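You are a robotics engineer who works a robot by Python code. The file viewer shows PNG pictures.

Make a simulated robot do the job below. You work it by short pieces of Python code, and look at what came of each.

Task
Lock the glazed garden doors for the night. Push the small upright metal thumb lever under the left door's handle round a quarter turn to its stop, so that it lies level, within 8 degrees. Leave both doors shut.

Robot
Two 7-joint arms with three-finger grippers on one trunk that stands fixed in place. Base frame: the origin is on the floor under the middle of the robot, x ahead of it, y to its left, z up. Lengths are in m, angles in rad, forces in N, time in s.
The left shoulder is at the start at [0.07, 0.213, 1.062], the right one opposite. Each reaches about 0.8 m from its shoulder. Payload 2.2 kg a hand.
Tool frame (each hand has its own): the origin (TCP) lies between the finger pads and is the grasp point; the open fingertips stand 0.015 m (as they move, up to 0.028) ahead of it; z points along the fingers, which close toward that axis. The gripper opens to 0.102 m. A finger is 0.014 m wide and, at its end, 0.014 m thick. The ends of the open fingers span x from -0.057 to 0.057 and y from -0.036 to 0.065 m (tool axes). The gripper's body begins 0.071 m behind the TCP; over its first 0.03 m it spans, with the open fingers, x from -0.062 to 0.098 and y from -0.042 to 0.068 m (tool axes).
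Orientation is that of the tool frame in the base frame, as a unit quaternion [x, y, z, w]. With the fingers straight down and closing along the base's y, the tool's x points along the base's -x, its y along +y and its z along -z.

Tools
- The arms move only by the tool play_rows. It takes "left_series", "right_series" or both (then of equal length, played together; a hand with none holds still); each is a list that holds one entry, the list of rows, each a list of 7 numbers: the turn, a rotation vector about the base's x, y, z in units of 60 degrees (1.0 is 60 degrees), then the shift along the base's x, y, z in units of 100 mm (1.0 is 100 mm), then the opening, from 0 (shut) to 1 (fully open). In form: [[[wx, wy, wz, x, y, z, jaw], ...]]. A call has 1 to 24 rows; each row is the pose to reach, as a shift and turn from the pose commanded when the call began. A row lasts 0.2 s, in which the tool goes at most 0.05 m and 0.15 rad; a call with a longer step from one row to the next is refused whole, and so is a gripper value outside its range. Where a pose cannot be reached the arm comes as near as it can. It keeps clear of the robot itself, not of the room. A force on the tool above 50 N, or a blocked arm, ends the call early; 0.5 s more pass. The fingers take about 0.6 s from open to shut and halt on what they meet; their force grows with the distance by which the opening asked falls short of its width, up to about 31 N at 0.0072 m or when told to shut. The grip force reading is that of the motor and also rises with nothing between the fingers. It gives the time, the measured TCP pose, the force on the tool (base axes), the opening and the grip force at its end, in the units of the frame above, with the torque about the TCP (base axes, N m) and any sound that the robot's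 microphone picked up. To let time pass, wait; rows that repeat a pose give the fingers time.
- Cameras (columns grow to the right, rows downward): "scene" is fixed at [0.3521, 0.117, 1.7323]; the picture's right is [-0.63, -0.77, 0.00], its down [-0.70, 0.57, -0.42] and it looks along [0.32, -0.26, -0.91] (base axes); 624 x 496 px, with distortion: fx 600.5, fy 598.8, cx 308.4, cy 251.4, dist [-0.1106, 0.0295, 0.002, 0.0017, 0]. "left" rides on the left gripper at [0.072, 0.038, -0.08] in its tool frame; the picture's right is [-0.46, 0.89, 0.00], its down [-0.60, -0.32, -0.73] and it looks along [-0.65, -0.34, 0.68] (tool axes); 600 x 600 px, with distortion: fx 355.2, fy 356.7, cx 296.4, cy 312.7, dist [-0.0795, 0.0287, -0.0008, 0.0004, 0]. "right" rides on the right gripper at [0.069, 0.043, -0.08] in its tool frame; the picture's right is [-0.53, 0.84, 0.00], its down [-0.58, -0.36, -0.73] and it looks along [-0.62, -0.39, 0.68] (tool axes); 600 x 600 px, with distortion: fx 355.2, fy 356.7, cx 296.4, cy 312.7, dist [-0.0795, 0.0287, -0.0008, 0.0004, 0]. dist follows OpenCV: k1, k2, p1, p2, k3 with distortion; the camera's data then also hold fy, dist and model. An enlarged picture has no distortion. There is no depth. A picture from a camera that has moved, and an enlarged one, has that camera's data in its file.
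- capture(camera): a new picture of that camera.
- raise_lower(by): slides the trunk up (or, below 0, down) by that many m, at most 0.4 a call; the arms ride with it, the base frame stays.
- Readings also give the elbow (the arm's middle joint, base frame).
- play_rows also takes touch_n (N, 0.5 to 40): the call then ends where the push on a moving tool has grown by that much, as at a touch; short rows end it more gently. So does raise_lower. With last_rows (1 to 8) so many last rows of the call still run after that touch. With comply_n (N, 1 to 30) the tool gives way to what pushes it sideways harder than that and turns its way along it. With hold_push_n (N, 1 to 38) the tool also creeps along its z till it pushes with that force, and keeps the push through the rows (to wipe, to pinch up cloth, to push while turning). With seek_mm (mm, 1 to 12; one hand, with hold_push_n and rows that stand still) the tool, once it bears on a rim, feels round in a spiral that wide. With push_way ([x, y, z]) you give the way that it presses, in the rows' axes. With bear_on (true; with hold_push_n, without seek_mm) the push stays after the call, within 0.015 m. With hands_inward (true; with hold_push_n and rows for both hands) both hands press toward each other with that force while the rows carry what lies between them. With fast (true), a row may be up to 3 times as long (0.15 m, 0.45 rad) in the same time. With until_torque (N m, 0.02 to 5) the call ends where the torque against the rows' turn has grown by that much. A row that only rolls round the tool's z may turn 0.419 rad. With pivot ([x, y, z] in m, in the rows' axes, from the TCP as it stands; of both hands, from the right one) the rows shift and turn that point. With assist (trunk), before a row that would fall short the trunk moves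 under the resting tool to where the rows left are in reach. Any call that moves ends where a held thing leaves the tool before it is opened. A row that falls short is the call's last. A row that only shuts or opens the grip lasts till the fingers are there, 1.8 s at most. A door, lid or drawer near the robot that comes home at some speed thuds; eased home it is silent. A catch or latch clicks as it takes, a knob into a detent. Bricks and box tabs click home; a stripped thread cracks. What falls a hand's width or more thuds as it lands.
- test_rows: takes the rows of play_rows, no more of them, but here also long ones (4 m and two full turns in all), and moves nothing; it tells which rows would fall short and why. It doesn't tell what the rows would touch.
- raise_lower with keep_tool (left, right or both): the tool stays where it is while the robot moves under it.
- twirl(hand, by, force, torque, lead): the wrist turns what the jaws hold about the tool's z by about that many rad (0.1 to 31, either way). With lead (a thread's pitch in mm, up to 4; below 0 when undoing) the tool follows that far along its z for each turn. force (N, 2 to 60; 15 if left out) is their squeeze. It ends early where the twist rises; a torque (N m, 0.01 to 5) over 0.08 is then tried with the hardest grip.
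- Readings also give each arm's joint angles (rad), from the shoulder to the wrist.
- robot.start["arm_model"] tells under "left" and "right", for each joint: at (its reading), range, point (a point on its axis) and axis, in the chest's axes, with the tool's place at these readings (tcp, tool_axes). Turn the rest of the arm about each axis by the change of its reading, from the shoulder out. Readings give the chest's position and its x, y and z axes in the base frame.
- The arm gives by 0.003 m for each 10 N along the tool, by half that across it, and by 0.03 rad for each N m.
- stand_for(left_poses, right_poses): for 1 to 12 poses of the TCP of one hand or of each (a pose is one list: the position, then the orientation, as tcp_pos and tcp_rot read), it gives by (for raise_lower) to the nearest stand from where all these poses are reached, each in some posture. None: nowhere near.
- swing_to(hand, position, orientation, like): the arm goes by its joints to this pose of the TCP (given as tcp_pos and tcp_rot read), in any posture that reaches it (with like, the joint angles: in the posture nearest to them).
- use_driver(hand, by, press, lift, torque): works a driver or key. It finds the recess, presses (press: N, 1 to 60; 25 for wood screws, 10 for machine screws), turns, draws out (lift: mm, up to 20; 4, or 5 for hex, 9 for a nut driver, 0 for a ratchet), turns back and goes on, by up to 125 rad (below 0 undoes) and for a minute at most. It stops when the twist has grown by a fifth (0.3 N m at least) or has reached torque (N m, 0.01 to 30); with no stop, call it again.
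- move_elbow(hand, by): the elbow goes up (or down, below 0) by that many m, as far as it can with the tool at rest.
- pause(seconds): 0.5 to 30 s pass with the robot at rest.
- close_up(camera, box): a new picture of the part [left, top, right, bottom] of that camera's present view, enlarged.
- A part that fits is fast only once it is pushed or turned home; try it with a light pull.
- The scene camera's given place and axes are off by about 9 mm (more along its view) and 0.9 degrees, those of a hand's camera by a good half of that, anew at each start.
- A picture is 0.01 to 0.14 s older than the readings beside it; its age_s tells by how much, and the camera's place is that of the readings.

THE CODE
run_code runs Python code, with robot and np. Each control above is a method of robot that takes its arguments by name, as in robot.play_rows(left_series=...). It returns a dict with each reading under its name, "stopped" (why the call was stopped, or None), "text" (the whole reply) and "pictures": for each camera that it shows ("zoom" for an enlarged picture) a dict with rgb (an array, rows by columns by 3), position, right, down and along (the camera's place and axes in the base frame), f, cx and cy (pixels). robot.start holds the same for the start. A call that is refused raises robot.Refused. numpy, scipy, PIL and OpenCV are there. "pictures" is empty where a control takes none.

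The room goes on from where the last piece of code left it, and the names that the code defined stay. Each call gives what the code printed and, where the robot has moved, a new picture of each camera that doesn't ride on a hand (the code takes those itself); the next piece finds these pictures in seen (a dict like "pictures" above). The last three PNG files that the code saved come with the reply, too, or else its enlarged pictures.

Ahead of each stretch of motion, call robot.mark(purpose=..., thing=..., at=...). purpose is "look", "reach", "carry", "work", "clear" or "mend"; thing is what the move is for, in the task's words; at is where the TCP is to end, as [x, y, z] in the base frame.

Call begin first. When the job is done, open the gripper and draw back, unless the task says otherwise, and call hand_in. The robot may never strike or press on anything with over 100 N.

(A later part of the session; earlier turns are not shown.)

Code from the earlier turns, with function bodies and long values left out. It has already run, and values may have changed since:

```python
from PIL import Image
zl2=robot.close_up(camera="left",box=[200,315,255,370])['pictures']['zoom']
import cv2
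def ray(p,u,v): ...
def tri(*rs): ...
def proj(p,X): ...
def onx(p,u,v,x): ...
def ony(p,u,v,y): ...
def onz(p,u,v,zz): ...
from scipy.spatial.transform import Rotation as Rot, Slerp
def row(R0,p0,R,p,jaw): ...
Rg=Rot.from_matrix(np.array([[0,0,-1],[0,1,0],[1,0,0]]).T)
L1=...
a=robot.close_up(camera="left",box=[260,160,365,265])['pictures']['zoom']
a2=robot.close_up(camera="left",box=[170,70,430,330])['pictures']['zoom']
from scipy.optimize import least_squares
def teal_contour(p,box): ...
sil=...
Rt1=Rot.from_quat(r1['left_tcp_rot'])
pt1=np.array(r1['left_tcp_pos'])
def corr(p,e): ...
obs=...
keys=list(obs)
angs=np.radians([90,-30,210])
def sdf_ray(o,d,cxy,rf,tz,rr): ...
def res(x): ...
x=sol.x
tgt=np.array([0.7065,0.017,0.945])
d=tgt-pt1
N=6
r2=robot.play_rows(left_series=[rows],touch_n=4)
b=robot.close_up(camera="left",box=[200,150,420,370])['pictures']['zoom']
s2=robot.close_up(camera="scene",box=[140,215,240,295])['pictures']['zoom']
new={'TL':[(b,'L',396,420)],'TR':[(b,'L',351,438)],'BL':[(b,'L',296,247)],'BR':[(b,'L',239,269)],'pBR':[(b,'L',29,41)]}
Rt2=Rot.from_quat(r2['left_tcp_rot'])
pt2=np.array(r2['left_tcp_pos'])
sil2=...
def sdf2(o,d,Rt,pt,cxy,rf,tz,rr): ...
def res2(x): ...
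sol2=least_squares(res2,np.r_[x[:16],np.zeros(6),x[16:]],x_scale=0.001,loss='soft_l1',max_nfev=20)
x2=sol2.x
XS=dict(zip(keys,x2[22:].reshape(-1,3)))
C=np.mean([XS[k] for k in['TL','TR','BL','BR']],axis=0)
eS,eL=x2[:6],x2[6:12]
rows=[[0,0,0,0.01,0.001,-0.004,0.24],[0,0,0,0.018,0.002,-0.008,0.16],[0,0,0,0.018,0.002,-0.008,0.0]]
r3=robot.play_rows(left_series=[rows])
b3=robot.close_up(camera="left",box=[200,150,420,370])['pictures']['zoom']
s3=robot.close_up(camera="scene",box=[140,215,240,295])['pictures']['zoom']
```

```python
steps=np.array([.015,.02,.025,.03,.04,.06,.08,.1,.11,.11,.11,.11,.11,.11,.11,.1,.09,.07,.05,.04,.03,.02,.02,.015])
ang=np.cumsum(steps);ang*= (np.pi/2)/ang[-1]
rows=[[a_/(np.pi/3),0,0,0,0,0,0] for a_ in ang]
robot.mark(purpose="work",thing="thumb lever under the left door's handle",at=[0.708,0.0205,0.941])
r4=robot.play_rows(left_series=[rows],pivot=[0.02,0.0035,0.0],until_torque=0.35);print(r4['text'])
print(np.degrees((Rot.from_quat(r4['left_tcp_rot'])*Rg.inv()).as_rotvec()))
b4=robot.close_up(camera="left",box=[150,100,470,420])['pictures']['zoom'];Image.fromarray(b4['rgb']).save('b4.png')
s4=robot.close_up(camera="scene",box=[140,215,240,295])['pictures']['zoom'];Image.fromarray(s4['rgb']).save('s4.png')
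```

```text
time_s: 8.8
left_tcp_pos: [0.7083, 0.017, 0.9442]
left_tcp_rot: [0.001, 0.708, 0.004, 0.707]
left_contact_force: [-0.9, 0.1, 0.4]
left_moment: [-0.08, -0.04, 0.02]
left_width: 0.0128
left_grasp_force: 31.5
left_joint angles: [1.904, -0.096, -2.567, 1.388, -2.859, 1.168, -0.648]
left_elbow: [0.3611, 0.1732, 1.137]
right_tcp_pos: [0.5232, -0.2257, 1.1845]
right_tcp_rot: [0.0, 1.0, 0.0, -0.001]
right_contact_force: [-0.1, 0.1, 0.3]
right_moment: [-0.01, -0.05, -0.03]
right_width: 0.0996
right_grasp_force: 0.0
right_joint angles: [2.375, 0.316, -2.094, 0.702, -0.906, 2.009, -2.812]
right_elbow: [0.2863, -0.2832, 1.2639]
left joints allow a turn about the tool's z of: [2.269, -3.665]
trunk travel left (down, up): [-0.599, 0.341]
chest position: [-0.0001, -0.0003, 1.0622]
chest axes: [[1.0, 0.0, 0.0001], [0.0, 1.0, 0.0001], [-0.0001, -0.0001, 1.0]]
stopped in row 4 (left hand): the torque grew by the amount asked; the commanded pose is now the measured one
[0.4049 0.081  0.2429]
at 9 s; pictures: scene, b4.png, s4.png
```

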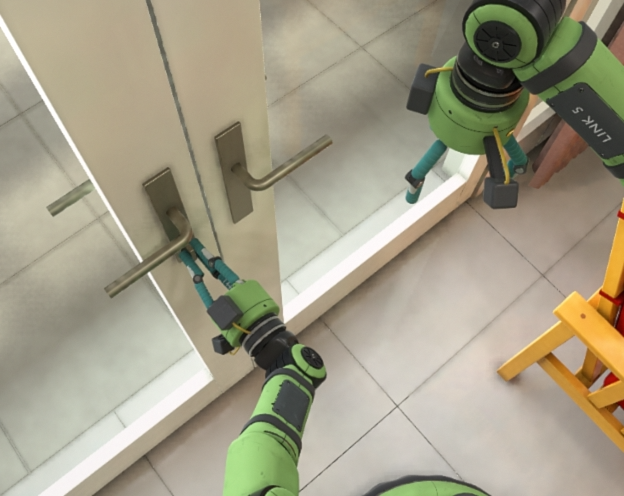

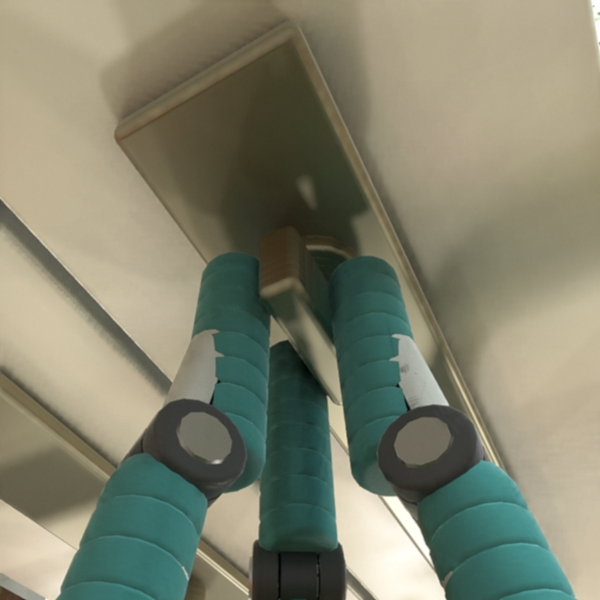

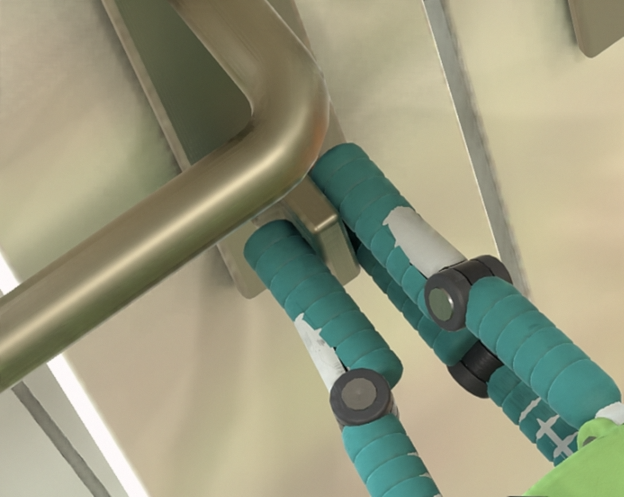

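```python
rows=[[-a_/(np.pi/3),0,0,0,0,0,0] for a_ in ang*(91.5/90)]
robot.mark(purpose="work",thing="thumb lever under the left door's handle",at=[0.708,0.0205,0.948])
r5=robot.play_rows(left_series=[rows],pivot=[0.02,0.0035,0.0],until_torque=0.35);print(r5['text'])
print(np.degrees((Rot.from_quat(r5['left_tcp_rot'])*Rg.inv()).as_rotvec()))
b5=robot.close_up(camera="left",box=[150,100,470,420])['pictures']['zoom'];Image.fromarray(b5['rgb']).save('b5.png')
s5=robot.close_up(camera="scene",box=[140,215,240,295])['pictures']['zoom'];Image.fromarray(s5['rgb']).save('s5.png')
```

```text
time_s: 14.4
left_tcp_pos: [0.709, 0.0215, 0.9492]
left_tcp_rot: [0.501, -0.5, 0.5, -0.498]
left_contact_force: [0.1, -0.7, -0.3]
left_moment: [0.08, 0.0, 0.03]
left_width: 0.0128
left_grasp_force: 30.7
left_joint angles: [1.916, -0.077, -2.56, 1.405, -2.868, 1.162, 0.927]
left_elbow: [0.3588, 0.1743, 1.1424]
right_tcp_pos: [0.5233, -0.2256, 1.1845]
right_tcp_rot: [0.0, 1.0, 0.0, -0.001]
right_contact_force: [-0.5, -0.8, 0.6]
right_moment: [-0.01, -0.01, 0.03]
right_width: 0.0996
right_grasp_force: 0.1
right_joint angles: [2.375, 0.316, -2.094, 0.702, -0.906, 2.009, -2.81]
right_elbow: [0.2826, -0.2816, 1.2662]
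left joints allow a turn about the tool's z of: [3.84, -2.094]
trunk travel left (down, up): [-0.599, 0.341]
chest position: [0.0, -0.0002, 1.0622]
chest axes: [[1.0, 0.0, 0.0], [0.0, 1.0, 0.0], [0.0, 0.0, 1.0]]
stopped in row 24 (left hand): the torque grew by the amount asked; the commanded pose is now the measured one
[-90.1719   0.1802   0.0901]
at 14 s; pictures: scene, b5.png, s5.png
```

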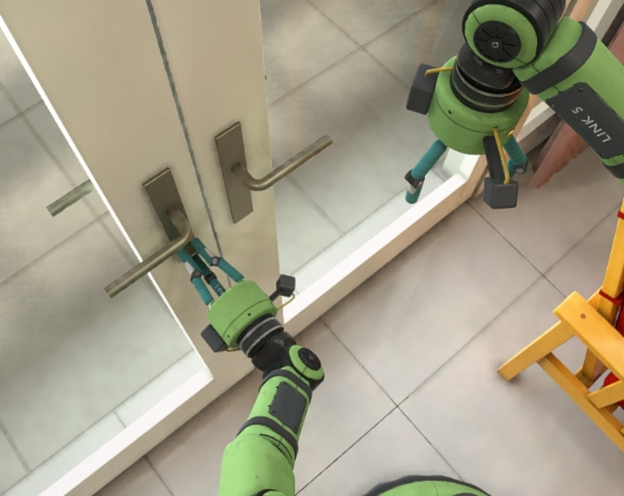

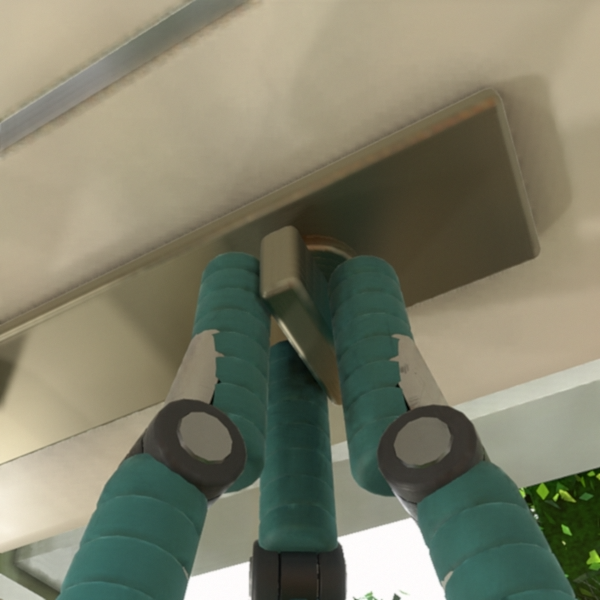

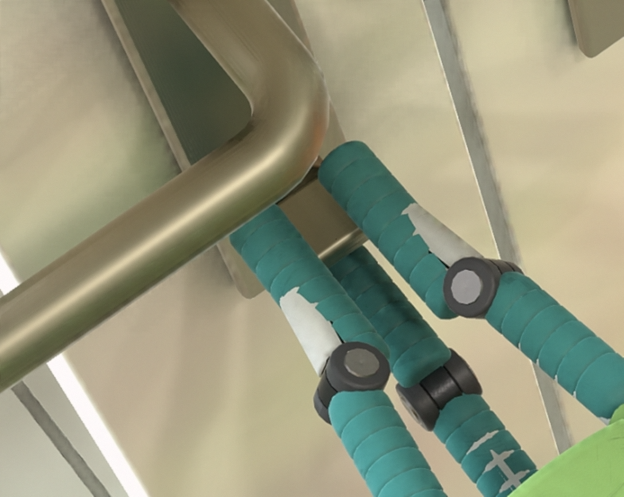

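```python
rows=[[0,0,0,0,0,0,0.36]]
N=8
for i in range(1,N+1):
    t=i/N;s=t*t*(3-2*t)
    rows.append([0,0,0,-1.0*s,0,0,0.36+0.64*s])
t=robot.test_rows(left_series=[rows]);print(t['text'])
if 'every row' in t['text']:
    robot.mark(purpose="clear",thing="thumb lever under the left door's handle",at=[0.609,0.0215,0.949])
    r6=robot.play_rows(left_series=[rows]);print(r6['text'])
    L6=robot.capture(camera='left')['pictures']['left'];Image.fromarray(L6['rgb']).save('L6.png')
    u,v=proj(corr(L6,eL),C)
    b6=robot.close_up(camera="left",box=[int(u-55),int(v-60),int(u+55),int(v+50)])['pictures']['zoom'];Image.fromarray(b6['rgb']).save('b6.png')
    s6=robot.close_up(camera="scene",box=[160,230,210,275])['pictures']['zoom'];Image.fromarray(s6['rgb']).save('s6.png')
```

```text
every row is in reach
time_s: 17.0
left_tcp_pos: [0.6084, 0.0211, 0.95]
left_tcp_rot: [0.504, -0.5, 0.498, -0.498]
left_contact_force: [0.4, -0.1, -0.5]
left_moment: [-0.01, 0.0, 0.01]
left_width: 0.0996
left_grasp_force: 0.2
left_joint angles: [2.035, -0.054, -2.506, 1.855, -2.826, 1.497, 0.986]
left_elbow: [0.3487, 0.1764, 1.1763]
right_tcp_pos: [0.5233, -0.2256, 1.1845]
right_tcp_rot: [0.0, 1.0, 0.0, -0.001]
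right_contact_force: [0.7, 1.0, 0.3]
right_moment: [-0.02, 0.03, 0.02]
right_width: 0.0996
right_grasp_force: 0.0
right_joint angles: [2.375, 0.319, -2.094, 0.707, -0.906, 2.007, -2.808]
right_elbow: [0.2837, -0.2867, 1.2655]
left joints allow a turn about the tool's z of: [4.014, -2.094]
trunk travel left (down, up): [-0.599, 0.341]
chest position: [-0.0006, -0.0003, 1.0628]
chest axes: [[1.0, 0.0, 0.0], [0.0, 1.0, 0.0], [0.0, 0.0, 1.0]]
at 17 s; pictures: scene, L6.png, b6.png, s6.png
```

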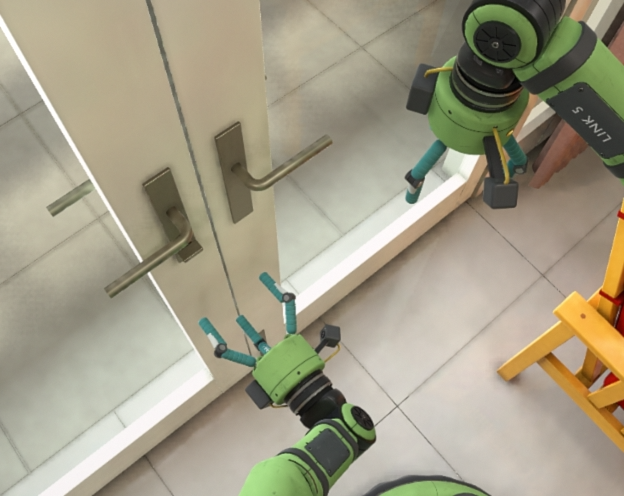

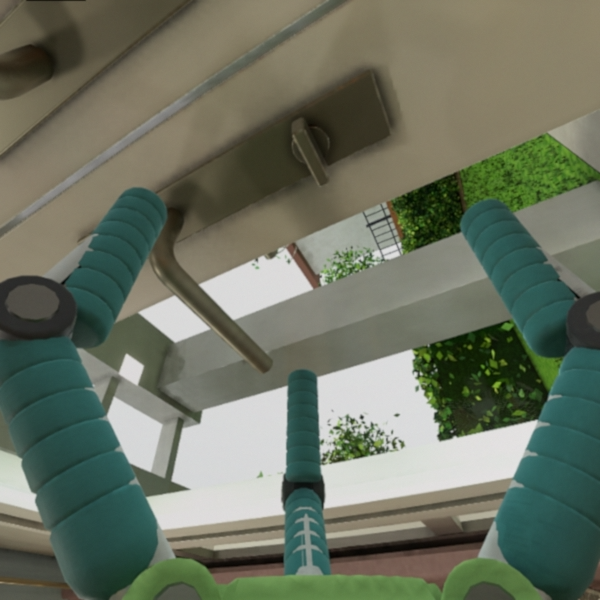

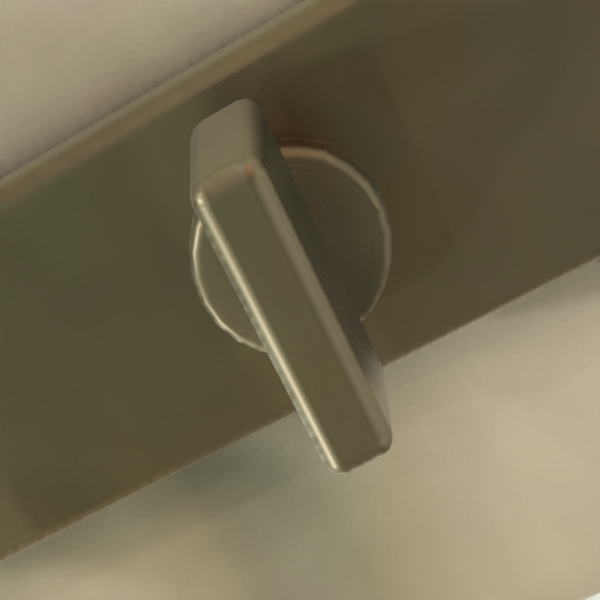

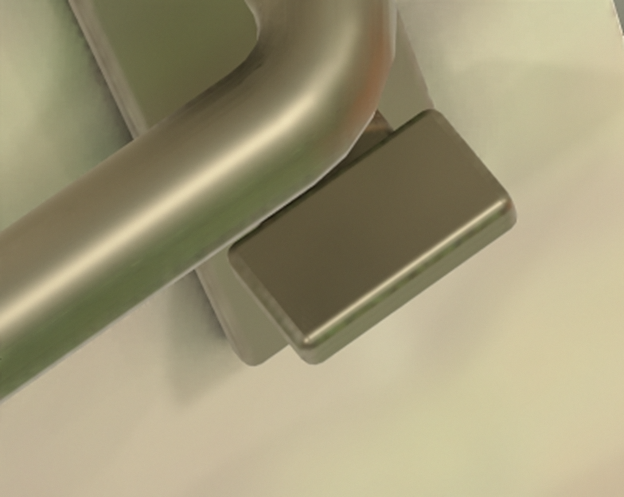

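```python
for p,e,A,B in((b6,eL,(200,200),(338,468)),(s6,eS,(505,201),(307,341))):
    q=corr(p,e);P=onx(q,*A,0.7215);Q=onx(q,*B,0.7215);d=Q-P
    print(P,Q,np.degrees(np.arctan2(d[2],d[1])))
```

```text
[0.7215 0.0051 0.948 ] [0.7215 0.0363 0.9478] -0.40985969179784604
[0.7215 0.0051 0.9481] [0.7215 0.0365 0.9477] -0.5897978745861602
at 17 s; pictures: none, as the robot has not moved
```

Request:
hand_in()

```text
Handed in.
```

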